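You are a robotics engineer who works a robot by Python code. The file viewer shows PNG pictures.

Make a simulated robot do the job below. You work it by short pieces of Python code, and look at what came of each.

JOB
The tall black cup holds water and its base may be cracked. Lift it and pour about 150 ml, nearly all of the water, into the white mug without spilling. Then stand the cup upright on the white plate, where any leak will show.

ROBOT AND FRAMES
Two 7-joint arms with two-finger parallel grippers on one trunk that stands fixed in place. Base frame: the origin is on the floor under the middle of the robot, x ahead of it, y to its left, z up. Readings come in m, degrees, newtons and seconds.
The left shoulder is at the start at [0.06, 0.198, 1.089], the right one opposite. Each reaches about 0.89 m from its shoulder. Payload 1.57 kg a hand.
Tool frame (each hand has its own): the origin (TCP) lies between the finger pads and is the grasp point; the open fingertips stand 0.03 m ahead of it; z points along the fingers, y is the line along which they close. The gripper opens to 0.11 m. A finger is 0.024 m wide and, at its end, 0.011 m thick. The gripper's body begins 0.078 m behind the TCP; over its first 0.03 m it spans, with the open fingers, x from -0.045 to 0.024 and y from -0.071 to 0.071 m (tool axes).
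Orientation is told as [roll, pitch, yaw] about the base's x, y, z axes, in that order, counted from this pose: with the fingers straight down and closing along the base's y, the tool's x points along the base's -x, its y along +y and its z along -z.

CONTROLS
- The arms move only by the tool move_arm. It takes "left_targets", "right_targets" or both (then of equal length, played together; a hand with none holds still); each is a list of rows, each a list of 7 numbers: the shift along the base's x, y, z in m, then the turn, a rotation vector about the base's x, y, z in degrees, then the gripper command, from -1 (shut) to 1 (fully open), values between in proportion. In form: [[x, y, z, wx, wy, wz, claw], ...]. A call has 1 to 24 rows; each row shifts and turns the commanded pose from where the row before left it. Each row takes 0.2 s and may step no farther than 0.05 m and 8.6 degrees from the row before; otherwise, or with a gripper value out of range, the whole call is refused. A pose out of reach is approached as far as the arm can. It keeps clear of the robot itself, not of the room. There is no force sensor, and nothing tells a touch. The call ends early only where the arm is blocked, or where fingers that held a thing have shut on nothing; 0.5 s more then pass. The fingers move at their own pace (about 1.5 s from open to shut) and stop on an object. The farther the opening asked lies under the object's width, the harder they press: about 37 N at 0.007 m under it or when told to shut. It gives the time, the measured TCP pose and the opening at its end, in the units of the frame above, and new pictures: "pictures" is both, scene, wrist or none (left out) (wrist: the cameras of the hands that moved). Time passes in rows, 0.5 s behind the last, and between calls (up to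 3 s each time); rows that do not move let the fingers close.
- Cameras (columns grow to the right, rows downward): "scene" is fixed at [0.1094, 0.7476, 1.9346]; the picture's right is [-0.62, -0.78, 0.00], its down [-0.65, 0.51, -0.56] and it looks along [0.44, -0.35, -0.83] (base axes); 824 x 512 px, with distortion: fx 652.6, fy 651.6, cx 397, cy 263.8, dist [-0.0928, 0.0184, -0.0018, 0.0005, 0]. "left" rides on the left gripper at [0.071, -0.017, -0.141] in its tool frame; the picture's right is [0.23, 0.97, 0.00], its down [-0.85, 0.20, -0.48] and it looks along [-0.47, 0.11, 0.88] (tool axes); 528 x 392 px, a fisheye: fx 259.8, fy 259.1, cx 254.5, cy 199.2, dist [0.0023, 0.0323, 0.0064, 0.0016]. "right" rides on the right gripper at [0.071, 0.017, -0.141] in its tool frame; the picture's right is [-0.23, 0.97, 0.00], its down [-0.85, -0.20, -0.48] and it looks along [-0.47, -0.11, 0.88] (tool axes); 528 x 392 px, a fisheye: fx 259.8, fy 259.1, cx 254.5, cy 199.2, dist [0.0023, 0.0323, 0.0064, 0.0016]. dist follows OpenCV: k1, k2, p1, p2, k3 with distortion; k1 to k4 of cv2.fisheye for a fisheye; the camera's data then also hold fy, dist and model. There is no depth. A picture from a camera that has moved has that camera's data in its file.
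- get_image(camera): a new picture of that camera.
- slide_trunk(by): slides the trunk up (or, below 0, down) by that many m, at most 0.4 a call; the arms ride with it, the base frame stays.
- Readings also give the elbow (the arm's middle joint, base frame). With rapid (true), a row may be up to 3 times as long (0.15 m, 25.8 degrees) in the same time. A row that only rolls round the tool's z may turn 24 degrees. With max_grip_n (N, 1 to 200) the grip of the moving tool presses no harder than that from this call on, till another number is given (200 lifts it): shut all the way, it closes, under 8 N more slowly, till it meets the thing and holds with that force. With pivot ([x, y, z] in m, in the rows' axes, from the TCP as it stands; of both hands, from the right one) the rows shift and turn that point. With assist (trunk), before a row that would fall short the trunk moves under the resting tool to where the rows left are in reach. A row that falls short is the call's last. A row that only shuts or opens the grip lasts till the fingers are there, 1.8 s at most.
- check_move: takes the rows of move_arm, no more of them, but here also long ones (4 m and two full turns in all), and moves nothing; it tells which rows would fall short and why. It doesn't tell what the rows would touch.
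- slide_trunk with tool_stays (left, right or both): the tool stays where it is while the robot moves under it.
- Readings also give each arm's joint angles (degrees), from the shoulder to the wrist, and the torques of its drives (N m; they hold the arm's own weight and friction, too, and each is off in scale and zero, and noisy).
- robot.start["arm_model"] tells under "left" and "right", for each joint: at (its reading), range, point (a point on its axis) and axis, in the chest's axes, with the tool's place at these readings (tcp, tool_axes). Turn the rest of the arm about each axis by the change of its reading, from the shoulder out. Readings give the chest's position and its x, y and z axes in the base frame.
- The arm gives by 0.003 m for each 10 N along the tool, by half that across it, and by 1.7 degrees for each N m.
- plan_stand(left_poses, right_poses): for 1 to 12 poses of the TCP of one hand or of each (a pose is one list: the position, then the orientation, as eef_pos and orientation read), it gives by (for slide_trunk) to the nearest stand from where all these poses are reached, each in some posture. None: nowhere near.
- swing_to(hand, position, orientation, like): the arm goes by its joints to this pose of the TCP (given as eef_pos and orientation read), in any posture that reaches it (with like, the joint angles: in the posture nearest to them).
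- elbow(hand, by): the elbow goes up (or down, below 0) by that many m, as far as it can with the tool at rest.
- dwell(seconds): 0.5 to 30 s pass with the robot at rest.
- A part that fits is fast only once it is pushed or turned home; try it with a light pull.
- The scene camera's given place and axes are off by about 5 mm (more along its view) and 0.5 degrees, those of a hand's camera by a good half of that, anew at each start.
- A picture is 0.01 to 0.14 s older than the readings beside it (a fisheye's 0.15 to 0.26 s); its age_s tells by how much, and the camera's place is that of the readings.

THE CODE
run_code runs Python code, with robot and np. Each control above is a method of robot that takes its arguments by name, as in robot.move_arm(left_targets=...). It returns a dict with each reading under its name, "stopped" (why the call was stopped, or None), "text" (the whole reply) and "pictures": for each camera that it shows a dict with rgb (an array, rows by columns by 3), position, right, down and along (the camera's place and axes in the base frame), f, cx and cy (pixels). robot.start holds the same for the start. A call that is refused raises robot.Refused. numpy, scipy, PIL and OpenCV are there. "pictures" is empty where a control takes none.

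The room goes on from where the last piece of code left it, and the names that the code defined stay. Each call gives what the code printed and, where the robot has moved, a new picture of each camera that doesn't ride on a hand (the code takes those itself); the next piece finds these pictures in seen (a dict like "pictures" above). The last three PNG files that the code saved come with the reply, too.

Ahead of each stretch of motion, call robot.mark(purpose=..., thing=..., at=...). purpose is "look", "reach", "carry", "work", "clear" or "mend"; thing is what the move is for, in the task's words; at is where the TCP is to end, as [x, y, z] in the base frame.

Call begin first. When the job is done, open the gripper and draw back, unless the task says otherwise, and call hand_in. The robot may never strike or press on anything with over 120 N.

Request:
begin()

```text
The code runs in /workdir/runs/start0.
clock: 0.0
left_eef_pos: [0.5482, 0.1983, 1.0845]
left_orientation: [0.1, 0.1, 0.0]
left_finger_gap: 0.1099
left_joint angles: [-28.3, 26.0, -26.2, 78.8, -9.0, 79.1, 6.1]
left_joint torques: [-4.94, -11.35, 1.35, -7.71, 0.01, -0.06, 0.0]
left_elbow: [0.2093, 0.2284, 1.3573]
right_eef_pos: [0.5483, -0.1978, 1.0845]
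right_orientation: [0.0, 0.2, 0.0]
right_finger_gap: 0.1099
right_joint angles: [-19.1, 24.6, -13.1, 78.8, -14.7, 80.0, 10.0]
right_joint torques: [-4.42, -18.38, 1.76, -5.3, 0.01, 0.06, 0.08]
right_elbow: [0.2153, -0.2448, 1.3539]
trunk travel left (down, up): [-0.537, 0.053]
chest position: [0.0019, -0.0005, 1.089]
chest axes: [[1.0, 0.0, -0.002], [0.0, 1.0, 0.0], [0.002, 0.0, 1.0]]
at 0 s; pictures: scene
```

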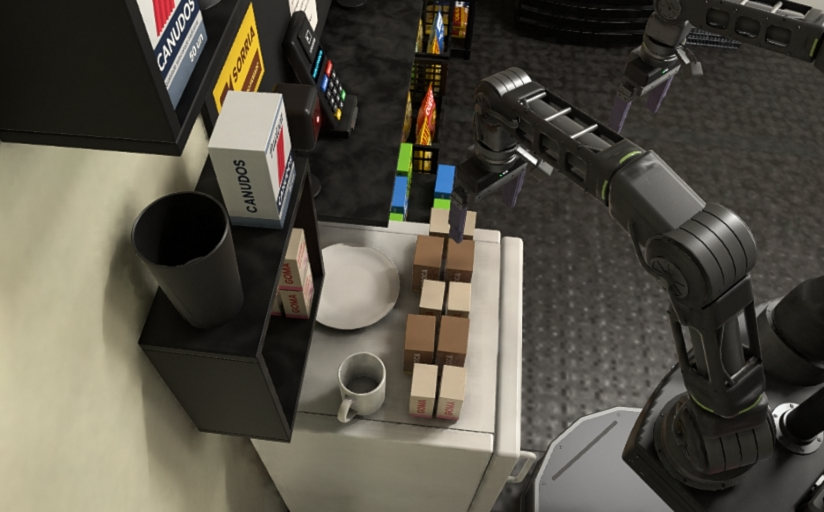

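```python
from PIL import Image
import cv2, json
print(robot.start.keys())
print(robot.start['arm_model'])
P={}
for c in ['scene','left','right']:
    r=robot.get_image(camera=c)
    p=r['pictures'][c]; P[c]=p
    print({k:v for k,v in p.items() if k!='rgb'})
    im=Image.fromarray(p['rgb']); im.resize((im.width*2,im.height*2),Image.LANCZOS).save(c+'0.png')
```

```text
dict_keys(['stopped', 'text', 'clock', 'left_eef_pos', 'left_orientation', 'left_finger_gap', 'left_joint angles', 'left_joint torques', 'left_elbow', 'right_eef_pos', 'right_orientation', 'right_finger_gap', 'right_joint angles', 'right_joint torques', 'right_elbow', 'trunk travel left (down, up)', 'chest position', 'chest axes', 'pictures', 'arm_model'])
{'left': {'at': [-28.3, 26.04, -26.22, 78.8, -8.98, 79.14, 6.09], 'range': [[-129.0, 129.0], [-84.0, 118.0], [-147.0, 147.0], [2.0, 147.0], [-164.0, 164.0], [-81.0, 81.0], [-172.0, 172.0]], 'point': [[0.0582, 0.1435, -0.1502], [0.0579, 0.1985, 0.0004], [0.0934, 0.2089, 0.085], [0.2095, 0.2285, 0.2692], [0.3215, 0.2222, 0.2843], [0.544, 0.1985, 0.242], [0.5442, 0.1985, 0.172]], 'axis': [[-0.0018, 0.3429, 0.9394], [0.4746, 0.8271, -0.301], [-0.3847, -0.1127, -0.9162], [0.0759, 0.9853, -0.1531], [-0.9771, 0.1041, 0.1855], [0.106, 0.9944, 0.0003], [-0.003, 0.0, 1.0]], 'slides': [False, False, False, False, False, False, False], 'tcp': [0.5448, 0.1985, -0.001], 'tool_axes': [[-1.0, -0.0001, -0.003], [-0.0001, 1.0, 0.0], [0.003, 0.0, -1.0]]}, 'right': {'at': [-19.12, 24.59, -13.09, 78.81, -14.73, 79.98, 9.99], 'range': [[-129.0, 129.0], [-84.0, 118.0], [-147.0, 147.0], [2.0, 147.0], [-164.0, 164.0], [-81.0, 81.0], [-172.0, 172.0]], 'point': [[0.0582, -0.1434, -0.1502], [0.0579, -0.1984, 0.0004], [0.094, -0.2154, 0.0837], [0.2113, -0.2474, 0.2654], [0.3228, -0.2371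, 0.2814], [0.5438, -0.1982, 0.2424], [0.544, -0.1982, 0.1724]], 'axis': [[0.0018, 0.3429, -0.9394], [-0.3281, 0.8876, 0.3233], [0.3913, -0.1838, 0.9017], [-0.1249, 0.9602, 0.2499], [0.9704, 0.1708, -0.1711], [-0.1734, 0.9848, -0.0007], [0.003, -0.0001, -1.0]], 'slides': [False, False, False, False, False, False, False], 'tcp': [0.5446, -0.1982, -0.0006], 'tool_axes': [[-1.0, 0.0, -0.003], [0.0, 1.0, -0.0001], [0.003, -0.0001, -1.0]]}}
{'position': array([0.1094, 0.7476, 1.9346]), 'right': array([-0.6222, -0.7829,  0.    ]), 'down': array([-0.6475,  0.5146, -0.562 ]), 'along': array([ 0.44  , -0.3497, -0.8271]), 'f': 652.6, 'cx': 397.0, 'cy': 263.8, 'fy': 651.6, 'dist': array([-0.0928,  0.0184, -0.0018,  0.0005,  0.    ]), 'model': 'radial', 'age_s': 0.117}
{'position': array([0.4778, 0.1832, 1.2261]), 'right': array([-2.280e-01,  9.736e-01,  3.000e-04]), 'down': array([0.8551, 0.2001, 0.4783]), 'along': array([ 0.4656,  0.1093, -0.8782]), 'f': 259.8, 'cx': 254.5, 'cy': 199.2, 'fy': 259.1, 'dist': array([0.0023, 0.0323, 0.0064, 0.0016]), 'model': 'fisheye', 'age_s': 0.184}
{'position': array([ 0.4785, -0.1799,  1.2258]), 'right': array([2.284e-01, 9.736e-01, 3.000e-04]), 'down': array([ 0.8548, -0.2006,  0.4785]), 'along': array([ 0.466 , -0.1091, -0.878 ]), 'f': 259.8, 'cx': 254.5, 'cy': 199.2, 'fy': 259.1, 'dist': array([0.0023, 0.0323, 0.0064, 0.0016]), 'model': 'fisheye', 'age_s': 0.227}
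at 0 s; pictures: scene0.png, left0.png, right0.png
```

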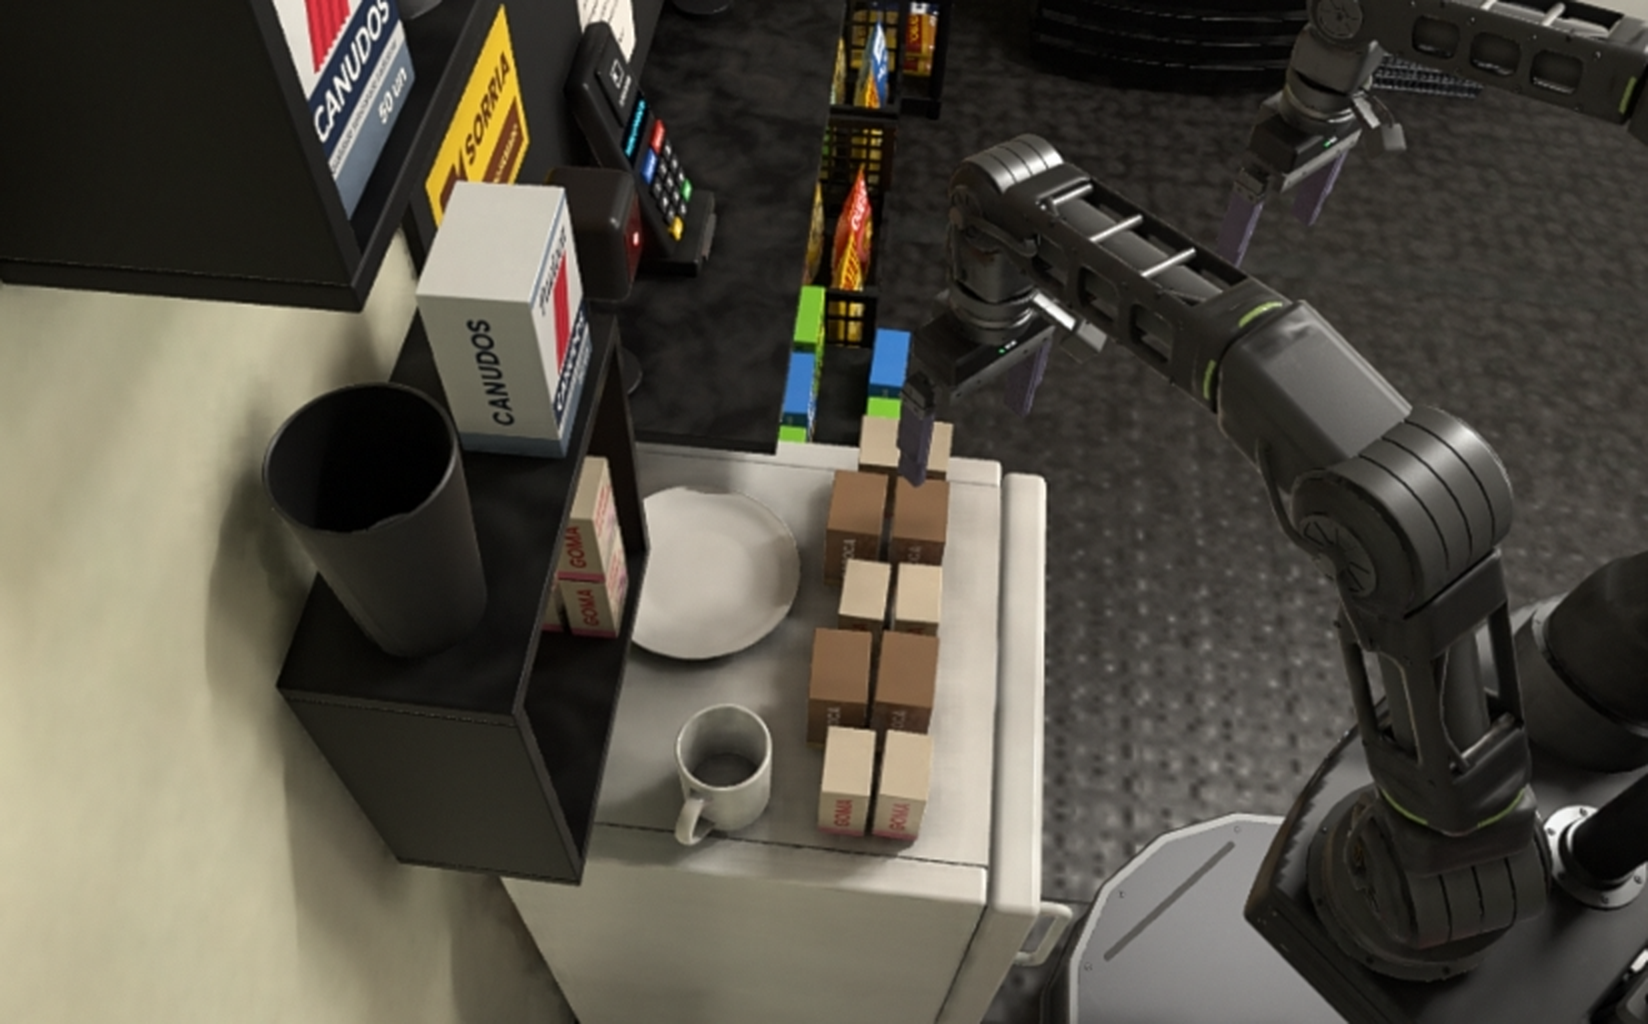

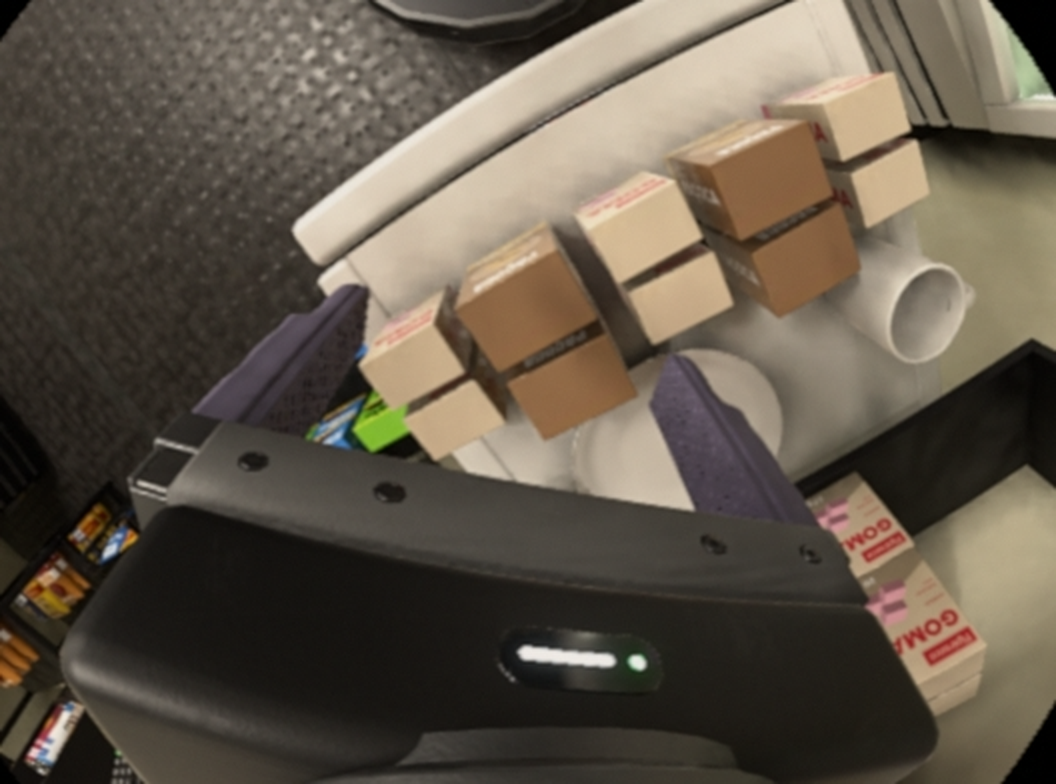

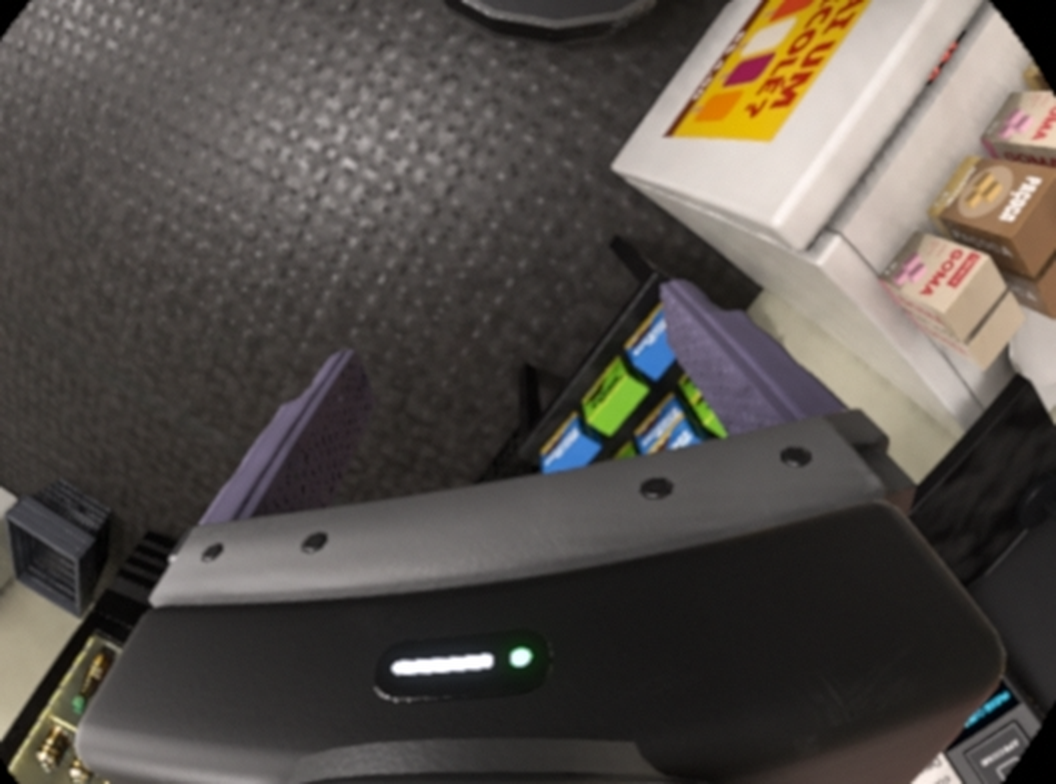

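```python
from scipy.spatial.transform import Rotation as Rot
from scipy.optimize import least_squares
np.set_printoptions(precision=4,suppress=True,linewidth=160)
def Kof(p): return np.array([[p['f'],0,p['cx']],[0,p['fy'],p['cy']],[0,0,1.]])
def Rof(p): return np.array([p['right'],p['down'],p['along']]).T
def ray(p,uv):
    uv=np.array(uv,float).reshape(-1,1,2)
    if p['model']=='fisheye':
        u=uv[:,0]; x=(u[:,0]-p['cx'])/p['f']; y=(u[:,1]-p['cy'])/p['fy']
        td=np.hypot(x,y); t=td.copy(); k=p['dist']
        for i in range(30):
            f=t*(1+k[0]*t**2+k[1]*t**4+k[2]*t**6+k[3]*t**8)-td
            t-=f/(1+3*k[0]*t**2+5*k[1]*t**4+7*k[2]*t**6+9*k[3]*t**8)
        s=np.sin(t)/np.maximum(td,1e-9)
        d=np.c_[x*s,y*s,np.cos(t)]
    else:
        n=cv2.undistortPoints(uv,Kof(p),np.array(p['dist']))[:,0]
        d=np.c_[n,np.ones(len(n))]
    d=d@Rof(p).T
    return (d/np.linalg.norm(d,axis=1,keepdims=True)).squeeze()
def proj(p,X):
    X=np.array(X,float).reshape(-1,3)
    c=(X-p['position'])@Rof(p)
    if p['model']=='fisheye':
        r=np.hypot(c[:,0],c[:,1]); t=np.arctan2(r,c[:,2]); k=p['dist']
        td=t*(1+k[0]*t**2+k[1]*t**4+k[2]*t**6+k[3]*t**8)
        s=td/np.maximum(r,1e-9)
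        return np.c_[p['cx']+p['f']*c[:,0]*s,p['cy']+p['fy']*c[:,1]*s].squeeze()
    return cv2.projectPoints(c,np.zeros(3),np.zeros(3),Kof(p),np.array(p['dist']))[0][:,0].squeeze()
def onz(p,uv,z):
    d=ray(p,uv); return p['position']+d*((z-p['position'][2])/d[...,2])[...,None]
def tri(*obs):
    A=np.zeros((3,3));b=np.zeros(3)
    for p,uv in obs:
        d=ray(p,uv);M=np.eye(3)-np.outer(d,d);A+=M;b+=M@p['position']
    X=np.linalg.solve(A,b)
    return X,[round(float(np.linalg.norm(np.cross(X-p['position'],ray(p,uv)))),4) for p,uv in obs]
from PIL import ImageDraw
def crop(p,box,name,s=6,gamma=1.0,curves=[],grid=10):
    a=(255*(p['rgb']/255.)**gamma).astype(np.uint8)
    im=Image.fromarray(a).crop(box); im=im.resize((im.width*s,im.height*s),Image.BICUBIC)
    d=ImageDraw.Draw(im)
    if grid:
        for x in range((box[0]//grid+1)*grid,box[2],grid):
            X=(x-box[0]+.5)*s; d.line([X,0,X,8],fill=(255,255,0)); d.text((X-8,9),str(x),fill=(255,255,0))
        for y in range((box[1]//grid+1)*grid,box[3],grid):
            Y=(y-box[1]+.5)*s; d.line([0,Y,8,Y],fill=(255,255,0)); d.text((10,Y-5),str(y),fill=(255,255,0))
    for c in curves:
        uv=(proj(p,c).reshape(-1,2)-np.array(box[:2])+.5)*s
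        for u,v in uv: d.ellipse([u-1,v-1,u+1,v+1],fill=(255,0,0))
    im.save(name)
S=P['scene'];L0=P['left'];R0=P['right']
crop(S,(120,170,290,360),'a.png',s=6,gamma=0.5)
crop(S,(290,200,490,440),'b.png',s=5)
crop(L0,(260,20,528,280),'c.png',s=5)
```

```text
at 0 s; pictures: a.png, b.png, c.png
```

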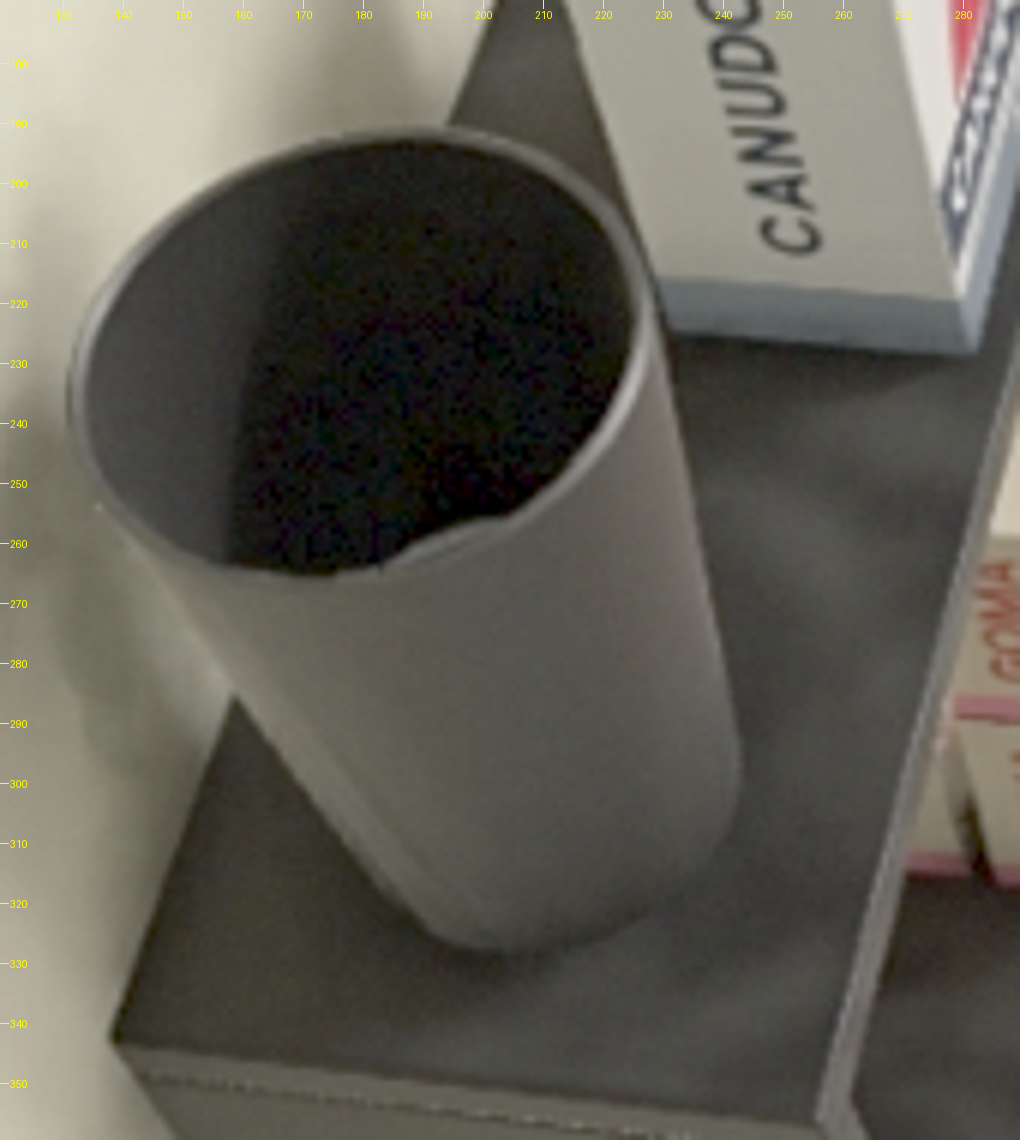

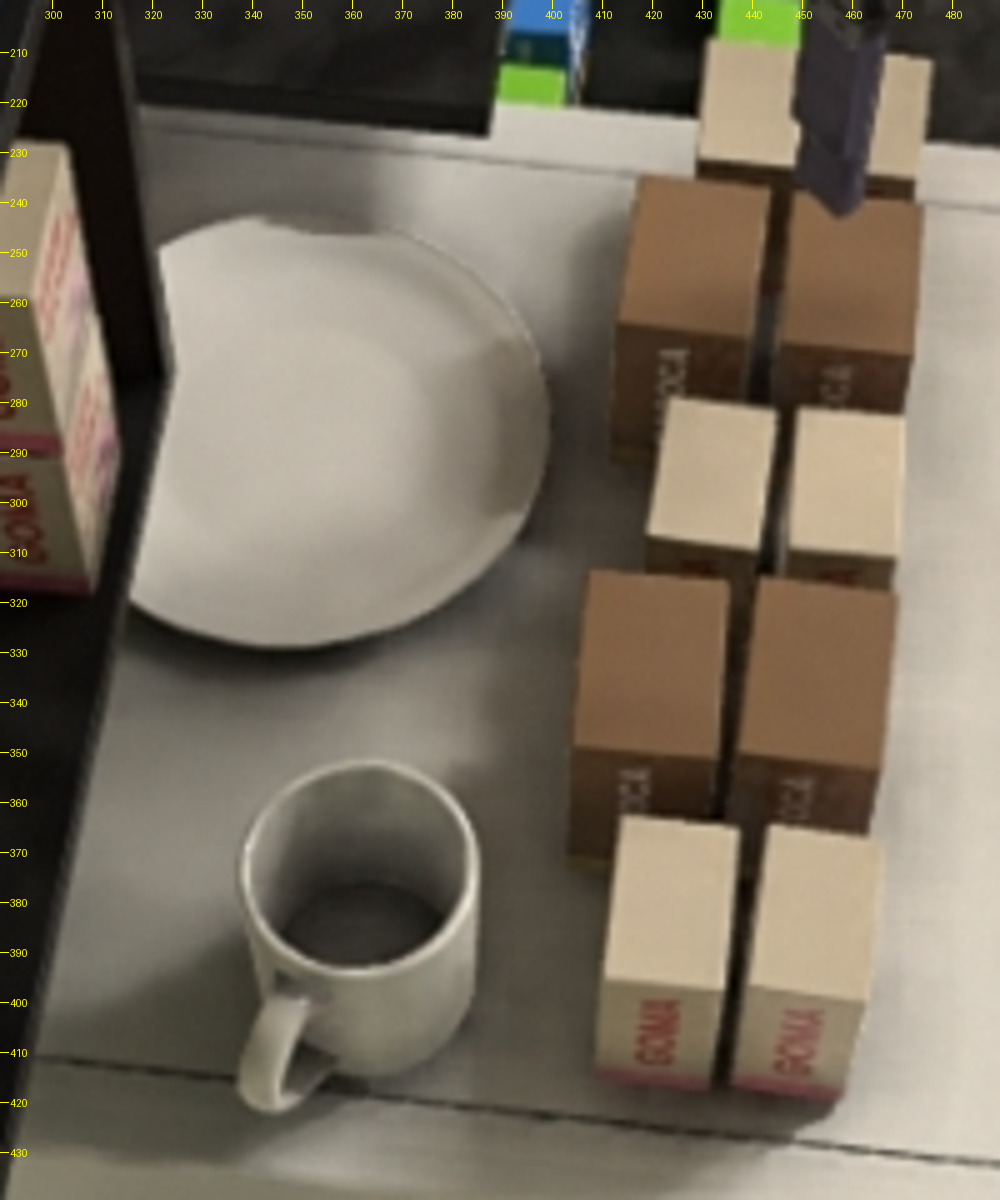

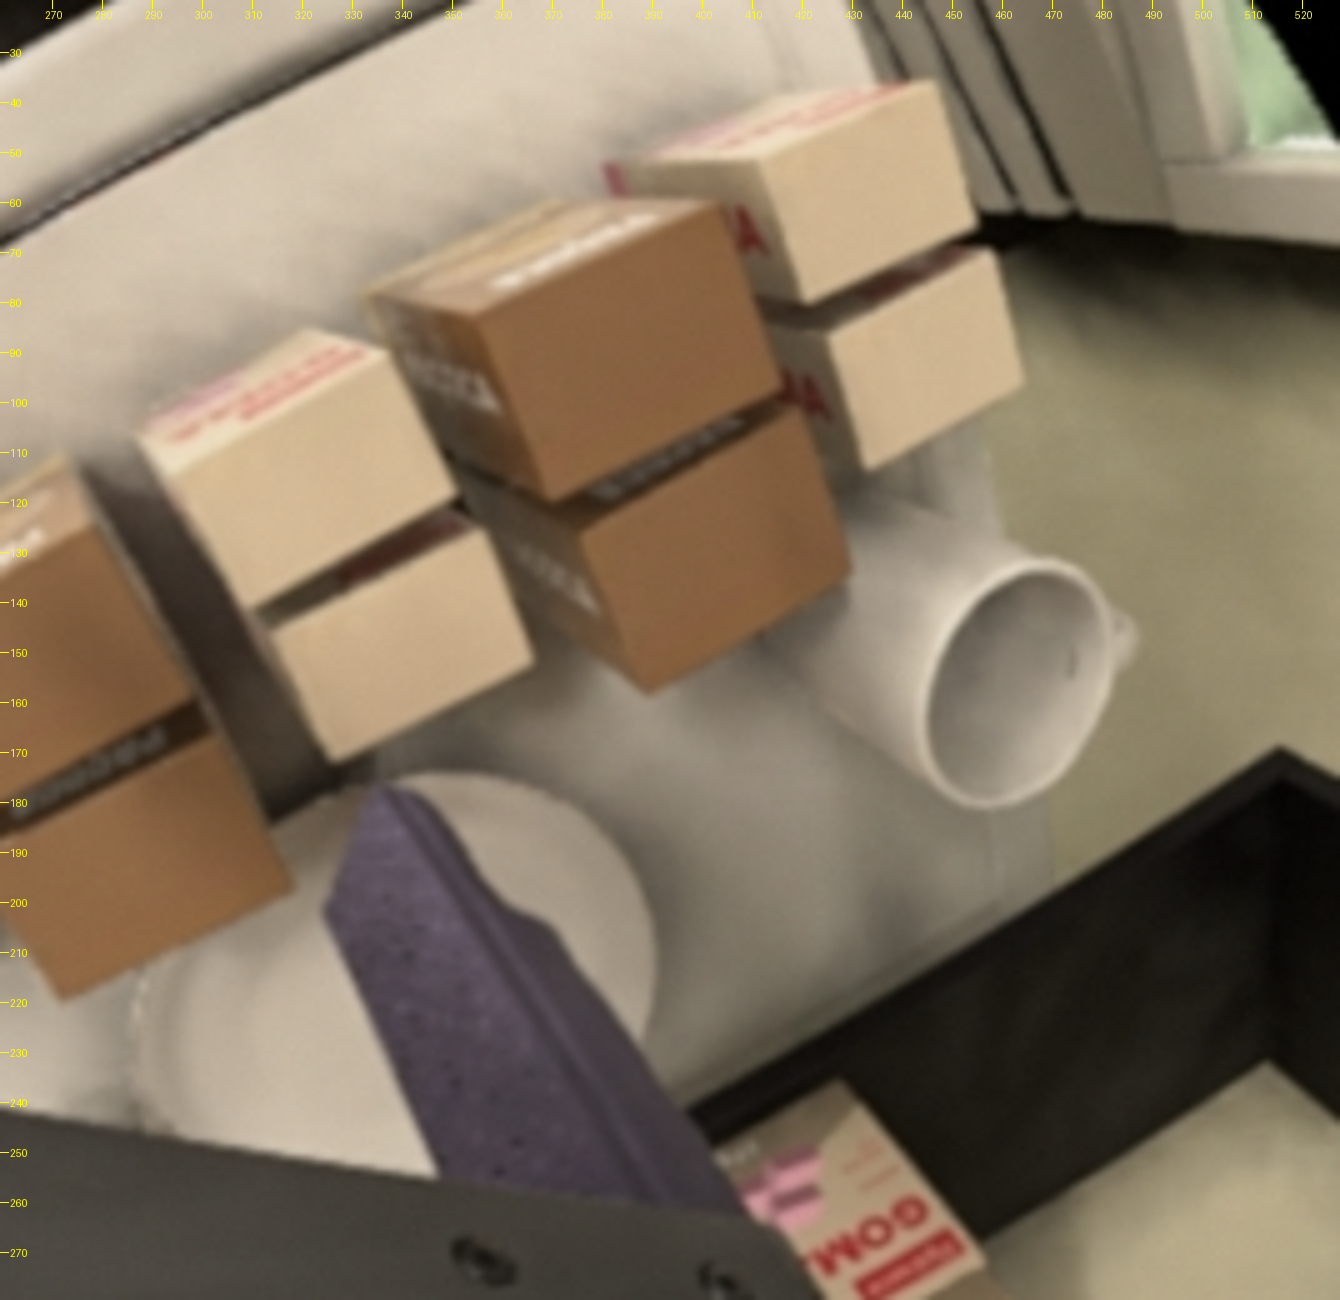

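```python
pairs=[((466,367),(410.5,51.5)),((462,399.5),(446.5,35.5)),((438.5,397),(455,64.5)),((443,364.5),(421,80.5)),((437,365),(425,85.5)),((433.5,398),(458,69)),((410,395.5),(464,96)),((414,362.5),(433,113.5)),
((469,318.5),(355,82.5)),((464.5,353),(403.5,60)),((437,350),(416,97)),((441.5,315.5),(370,120)),((435,316),(375.5,127)),((431,351),(419,102.5)),((404,348),(430,134)),((407.5,313.5),(389.5,158.5)),
((424,279),(326,172)),((419,306.5),(366.5,152)),((417.5,234.5),(272,219.5)),((412.5,264),(318,197)),((290,441),(515.5,169)),((361.5,373),(462,156))]
for a,b in pairs: print(a,b,tri((S,a),(L0,b)))
crop(S,(125,300,335,460),'a.png',s=6,gamma=0.5)
crop(S,(150,60,340,290),'b.png',s=5,gamma=0.5)
```

```text
(466, 367) (410.5, 51.5) (array([0.402 , 0.3592, 0.9277]), [0.0059, 0.0059])
(462, 399.5) (446.5, 35.5) (array([0.3613, 0.403 , 0.9284]), [0.0068, 0.0068])
(438.5, 397) (455, 64.5) (array([0.3891, 0.4308, 0.9275]), [0.0064, 0.0064])
(443, 364.5) (421, 80.5) (array([0.4297, 0.387 , 0.9272]), [0.0058, 0.0058])
(437, 365) (425, 85.5) (array([0.4342, 0.3954, 0.9277]), [0.0068, 0.0068])
(433.5, 398) (458, 69) (array([0.3926, 0.4383, 0.9274]), [0.0067, 0.0067])
(410, 395.5) (464, 96) (array([0.4206, 0.4659, 0.926 ]), [0.0063, 0.0063])
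(414, 362.5) (433, 113.5) (array([0.4626, 0.4235, 0.927 ]), [0.0062, 0.0062])
(469, 318.5) (355, 82.5) (array([0.4651, 0.2974, 0.9378]), [0.0058, 0.0058])
(464.5, 353) (403.5, 60) (array([0.4189, 0.3478, 0.9386]), [0.0067, 0.0067])
(437, 350) (416, 97) (array([0.4532, 0.3811, 0.9372]), [0.0059, 0.0059])
(441.5, 315.5) (370, 120) (array([0.5008, 0.331 , 0.9352]), [0.0053, 0.0053])
(435, 316) (375.5, 127) (array([0.5068, 0.341 , 0.9359]), [0.0054, 0.0054])
(431, 351) (419, 102.5) (array([0.4582, 0.3896, 0.9354]), [0.0064, 0.0064])
(404, 348) (430, 134) (array([0.4901, 0.4233, 0.9374]), [0.0065, 0.0065])
(407.5, 313.5) (389.5, 158.5) (array([0.5395, 0.3766, 0.9369]), [0.0059, 0.0059])
(424, 279) (326, 172) (array([0.5834, 0.3027, 0.9245]), [0.0053, 0.0053])
(419, 306.5) (366.5, 152) (array([0.5429, 0.3471, 0.9255]), [0.0059, 0.0059])
(417.5, 234.5) (272, 219.5) (array([0.667 , 0.2509, 0.9291]), [0.0054, 0.0054])
(412.5, 264) (318, 197) (array([0.6185, 0.3018, 0.931 ]), [0.0058, 0.0058])
(290, 441) (515.5, 169) (array([0.4796, 0.6654, 0.9208]), [0.0065, 0.0065])
(361.5, 373) (462, 156) (array([0.5005, 0.5061, 0.9294]), [0.0068, 0.0068])
at 0 s; pictures: a.png, b.png
```

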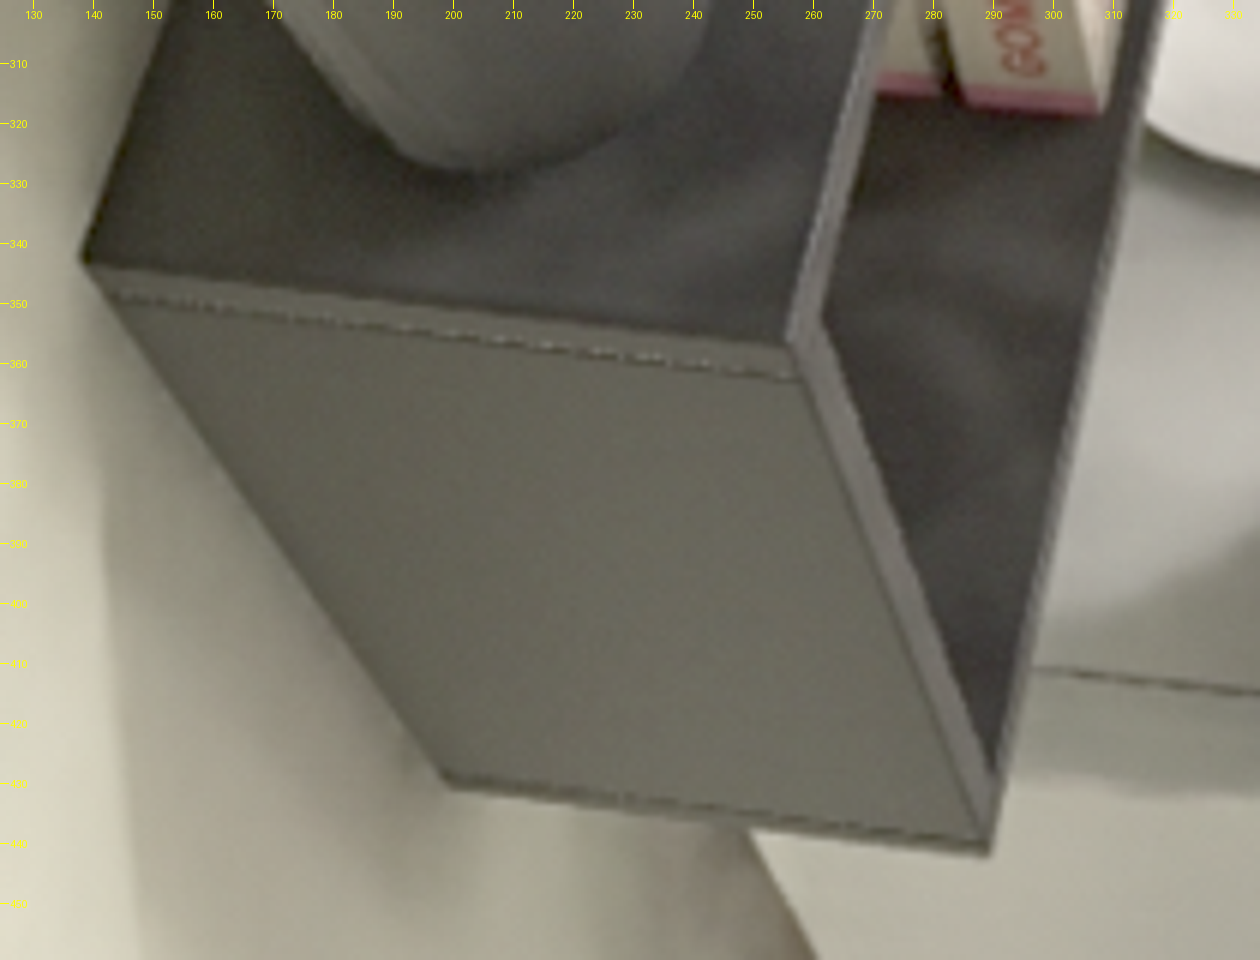

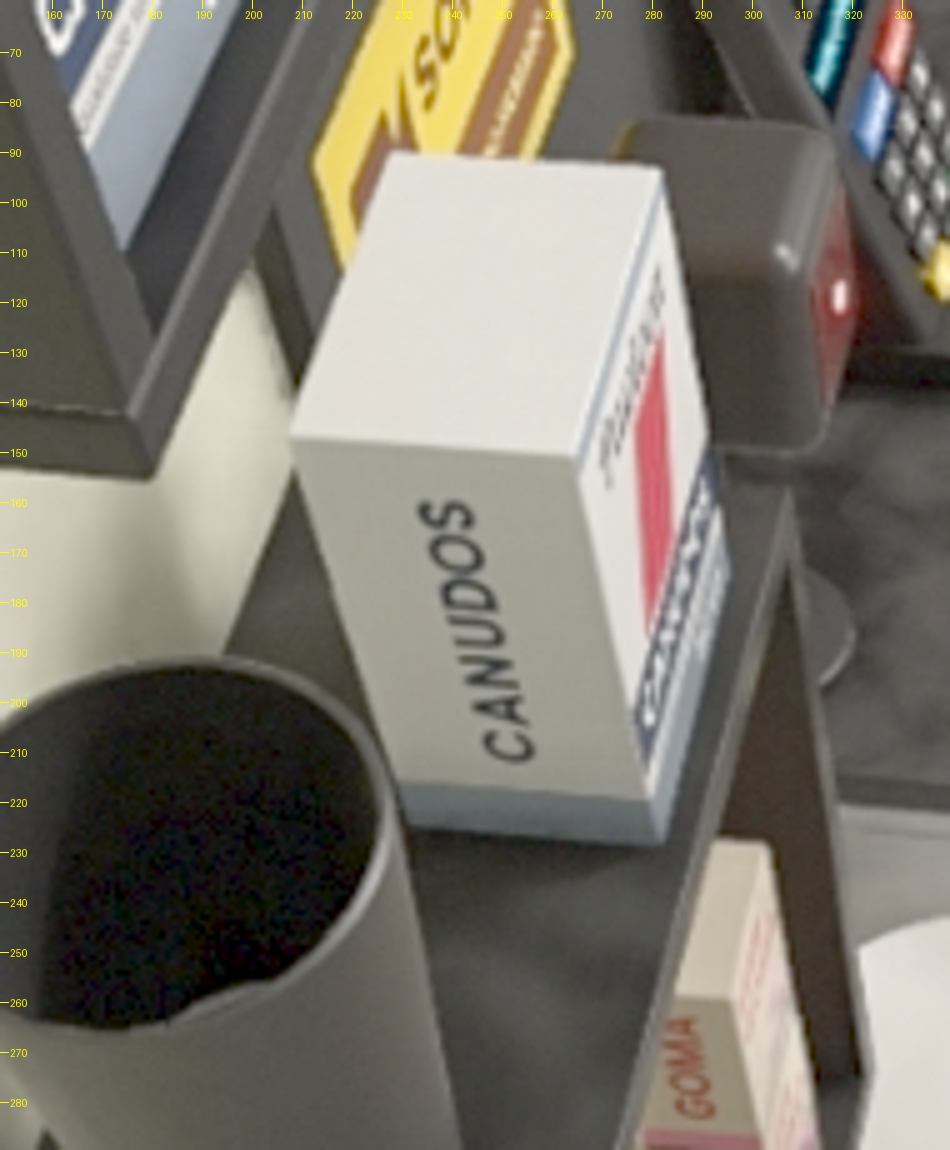

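```python
def vert(p,uv,xy):
    d=ray(p,uv);o=p['position'];t=((np.array(xy)-o[:2])@d[:2])/(d[:2]@d[:2]);return o+t*d
c0=onz(S,(289.5,442),0.921);print('shelf bottom corner',c0)
c1=vert(S,(255.5,356.5),c0[:2]);print('top',c1)
zt=c1[2]
for n,uv in dict(backnear=(138,343),frontfar=(307,157),can1=(282,228),can2=(230,224.5),can3=(295,173)).items(): print(n,onz(S,uv,zt))
print('bottom back',onz(S,(199,431),0.921),'far',onz(S,(324,276),0.921))
cc=vert(S,(264.5,151),onz(S,(282,228),zt)[:2]);print('canudos top',cc)
for uv in [(208,146.5),(227.5,90),(282,93)]: print(onz(S,uv,cc[2]))
# box bottom
b=onz(S,(462,399.5),0.9275);print('box bottom',vert(S,(457.5,419.5),b[:2]))
b=onz(S,(410,395.5),0.9275);print('box bottom',vert(S,(408.5,416),b[:2]))
b=onz(L0,(355,82.5),0.937);print('box bottom',vert(L0,(332,78),b[:2]))
print(tri((S,(523,238)),(L0,(146,116)),(R0,(394,124))))
def fitc(X):
    A=np.c_[2*X[:,:2],np.ones(len(X))];s=np.linalg.lstsq(A,(X[:,:2]**2).sum(1),rcond=None)[0]
    r=np.sqrt(s[2]+s[0]**2+s[1]**2);return s[:2],r,np.linalg.norm(X[:,:2]-s[:2],axis=1)-r
cupbase=[(192,325),(200,327.7),(210,327),(220,323.5),(230,318),(237,311.5),(242,303),(243,296)]
print('cup base',fitc(onz(S,cupbase,zt)))
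cuprim=[(130.5,236),(133.5,222),(142,210),(155,200),(170,193),(188,190.3),(205,193),(218,200.5),(226,211),(228.5,222),(226,233),(220,243),(210,253),(175,266),(160,265),(146,260),(135,250)]
for h in [.10,.12,.14,.16,.18]: print(h,fitc(onz(S,cuprim,zt+h)))
plate=[(321,249),(335,243.5),(370,245.5),(385,254),(395,267),(399.5,283),(395,302),(385,313),(370,323.5),(348,329),(330,326.5),(316,318.5)]
for z in [.83,.84,.85,.86]: print(z,fitc(onz(S,plate,z)))
plateL=[(350,174),(370,178),(383,190),(390,205),(390,220),(286,225),(289,214),(288,240),(320,181)]
for z in [.83,.84,.85,.86]: print(z,fitc(onz(L0,plateL,z)))
mugS=[(337.3,373),(341,361.5),(350,354),(362,351.5),(374,354),(382,362),(385.3,373),(381,386),(372,392.5),(360,394.7),(349,392),(340.5,384)]
mugL=[(442.5,162),(446,146),(455,135),(468,131),(478,136),(483,148),(481,161),(474,173),(465,180),(456,181),(447,177)]
for z in [.92,.93,.94]: print(z,fitc(onz(S,mugS,z)),fitc(onz(L0,mugL,z)))
```

```text
shelf bottom corner [0.4854 0.6682 0.921 ]
top [0.485  0.666  1.2289]
backnear [0.5902 0.7714 1.2289]
frontfar [0.7171 0.4345 1.2289]
can1 [0.6285 0.5352 1.2289]
can2 [0.6785 0.5881 1.2289]
can3 [0.7016 0.4659 1.2289]
bottom back [0.5912 0.7747 0.921 ] far [0.7115 0.4423 0.921 ]
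canudos top [0.6282 0.5345 1.378 ]
[0.6773 0.5833 1.378 ]
[0.7506 0.5148 1.378 ]
[0.7012 0.4635 1.378 ]
box bottom [0.3675 0.4063 0.8358]
box bottom [0.4269 0.4693 0.8344]
box bottom [0.4592 0.2947 0.8432]
(array([0.5884, 0.0289, 0.8295]), [0.0047, 0.0087, 0.0132])
cup base (array([0.5933, 0.6687]), np.float64(0.04375553557283011), array([-0.0004,  0.0008,  0.0002, -0.0008, -0.0003,  0.0003,  0.0005, -0.0003]))
0.1 (array([0.6326, 0.6597]), np.float64(0.05702004732295057), array([ 0.001 ,  0.0011,  0.0004, -0.0006, -0.0003, -0.0005, -0.0007, -0.0006,  0.0002,  0.001 ,  0.0008,  0.0003,  0.0001, -0.0009, -0.0011, -0.0006,  0.0002]))
0.12 (array([0.6153, 0.6626]), np.float64(0.05513736310875891), array([ 0.0009,  0.001 ,  0.0004, -0.0005, -0.0003, -0.0005, -0.0006, -0.0006,  0.0002,  0.001 ,  0.0008,  0.0003,  0.0001, -0.0008, -0.001 , -0.0006,  0.0002]))
0.14 (array([0.5981, 0.6655]), np.float64(0.053254678894579965), array([ 0.0009,  0.001 ,  0.0003, -0.0005, -0.0002, -0.0005, -0.0006, -0.0005,  0.0002,  0.0009,  0.0007,  0.0003,  0.0001, -0.0008, -0.001 , -0.0005,  0.0002]))
0.16 (array([0.5808, 0.6684]), np.float64(0.051371994680388666), array([ 0.0009,  0.001 ,  0.0003, -0.0005, -0.0002, -0.0005, -0.0006, -0.0005,  0.0002,  0.0009,  0.0007,  0.0003,  0.0001, -0.0008, -0.001 , -0.0005,  0.0002]))
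0.18 (array([0.5635, 0.6713]), np.float64(0.04948931046620154), array([ 0.0009,  0.0009,  0.0003, -0.0005, -0.0002, -0.0005, -0.0006, -0.0005,  0.0002,  0.0009,  0.0007,  0.0003,  0.0001, -0.0007, -0.0009, -0.0005,  0.0002]))
0.83 (array([0.7212, 0.3869]), np.float64(0.10291454340136091), array([ 0.0007,  0.0006, -0.0005, -0.0002, -0.0009,  0.0003,  0.0011, -0.0012,  0.0002,  0.0015,  0.0007, -0.0024]))
0.84 (array([0.7156, 0.3901]), np.float64(0.10198285280385032), array([ 0.0007,  0.0006, -0.0005, -0.0002, -0.0009,  0.0003,  0.0011, -0.0012,  0.0002,  0.0015,  0.0007, -0.0024]))
0.85 (array([0.7101, 0.3934]), np.float64(0.10105116220633775), array([ 0.0007,  0.0006, -0.0005, -0.0002, -0.0009,  0.0003,  0.0011, -0.0012,  0.0002,  0.0015,  0.0007, -0.0024]))
0.86 (array([0.7046, 0.3967]), np.float64(0.10011947160882233), array([ 0.0007,  0.0006, -0.0005, -0.0002, -0.0009,  0.0003,  0.0011, -0.0012,  0.0002,  0.0015,  0.0007, -0.0024]))
0.83 (array([0.7053, 0.4062]), np.float64(0.10636596578396433), array([-0.0001,  0.001 , -0.0013, -0.0003,  0.0007,  0.0005, -0.0002, -0.0004,  0.    ]))
0.84 (array([0.6996, 0.4006]), np.float64(0.10368063466091762), array([-0.0001,  0.0009, -0.0013, -0.0003,  0.0007,  0.0005, -0.0002, -0.0004,  0.    ]))
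0.85 (array([0.6938, 0.395 ]), np.float64(0.1009953035378643), array([-0.0001,  0.0009, -0.0013, -0.0003,  0.0007,  0.0005, -0.0002, -0.0004,  0.    ]))
0.86 (array([0.6881, 0.3894]), np.float64(0.09830997241481794), array([-0.0001,  0.0009, -0.0012, -0.0003,  0.0007,  0.0005, -0.0002, -0.0004,  0.    ]))
0.92 (array([0.5119, 0.5048]), np.float64(0.040574857766007236), array([ 0.0002,  0.0006,  0.0001, -0.0006,  0.0003, -0.0005, -0.    ,  0.0009,  0.0001, -0.0005, -0.0002, -0.0003])) (array([0.4951, 0.5164]), np.float64(0.04278971533617586), array([-0.0002,  0.002 ,  0.0012, -0.0014, -0.002 ,  0.0002,  0.0011,  0.0013,  0.0006, -0.0018, -0.0012]))
0.93 (array([0.5079, 0.5072]), np.float64(0.04017494787278698), array([ 0.0002,  0.0006,  0.0001, -0.0006,  0.0003, -0.0005, -0.    ,  0.0009,  0.0001, -0.0005, -0.0002, -0.0003])) (array([0.4945, 0.5055]), np.float64(0.041391815455869285), array([-0.0002,  0.0019,  0.0011, -0.0014, -0.0019,  0.0002,  0.0011,  0.0013,  0.0006, -0.0018, -0.0011]))
0.94 (array([0.5039, 0.5096]), np.float64(0.03977503797956989), array([ 0.0002,  0.0006,  0.0001, -0.0006,  0.0003, -0.0005, -0.    ,  0.0009,  0.0001, -0.0005, -0.0002, -0.0003])) (array([0.494 , 0.4946]), np.float64(0.039993915575563026), array([-0.0002,  0.0018,  0.0011, -0.0013, -0.0018,  0.0002,  0.0011,  0.0012,  0.0005, -0.0017, -0.0011]))
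at 0 s; pictures: none, as the robot has not moved
```

```python
def avg(c,n=6):
    ps=[robot.get_image(camera=c)['pictures'][c] for i in range(n)]
    p=dict(ps[-1]);p['rgb']=np.mean([q['rgb'].astype(float) for q in ps],0).round().astype(np.uint8);return p
S=avg('scene',8);L0=avg('left');R0=avg('right')
def toolR(rpy): return Rot.from_euler('xyz',rpy,degrees=True).as_matrix()@np.diag([-1,1,-1.])
def rpyof(Rm): return Rot.from_matrix(Rm@np.diag([-1,1,-1.])).as_euler('xyz',degrees=True)
def boxedges(lo,hi,n=12):
    out=[];t=np.linspace(0,1,n)
    for ax in range(3):
        o=[a for a in range(3) if a!=ax]
        for i in (0,1):
            for j in (0,1):
                q=np.zeros((n,3));q[:,ax]=lo[ax]+t*(hi[ax]-lo[ax]);q[:,o[0]]=(lo,hi)[i][o[0]];q[:,o[1]]=(lo,hi)[j][o[1]];out.append(q)
    return np.vstack(out)
st=robot.start
def handc(pos,rpy):
    Rm=toolR(rpy)
    pts=np.vstack([boxedges([-.012,.055,.0299],[.012,.066,.03],5),boxedges([-.012,-.066,.0299],[.012,-.055,.03],5),boxedges([-.045,-.071,-.108],[.024,.071,-.078]),[[.071,-.017,-.141]]])
    return pts@Rm.T+pos
crop(S,(430,55,580,255),'a.png',s=6,gamma=0.6,curves=[handc(st['left_eef_pos'],st['left_orientation'])])
crop(S,(595,0,725,150),'b.png',s=7,gamma=0.6,curves=[handc(st['right_eef_pos'],st['right_orientation'])])
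crop(L0,(0,100,528,392),'c.png',s=3,gamma=0.6,curves=[handc(st['left_eef_pos'],st['left_orientation'])[:-1]],grid=20)
print(tri((S,(307.5,318.5)),(L0,(427,235))))
```

```text
(array([0.6431, 0.52  , 0.93  ]), [0.0066, 0.0066])
at 0 s; pictures: a.png, b.png, c.png
```

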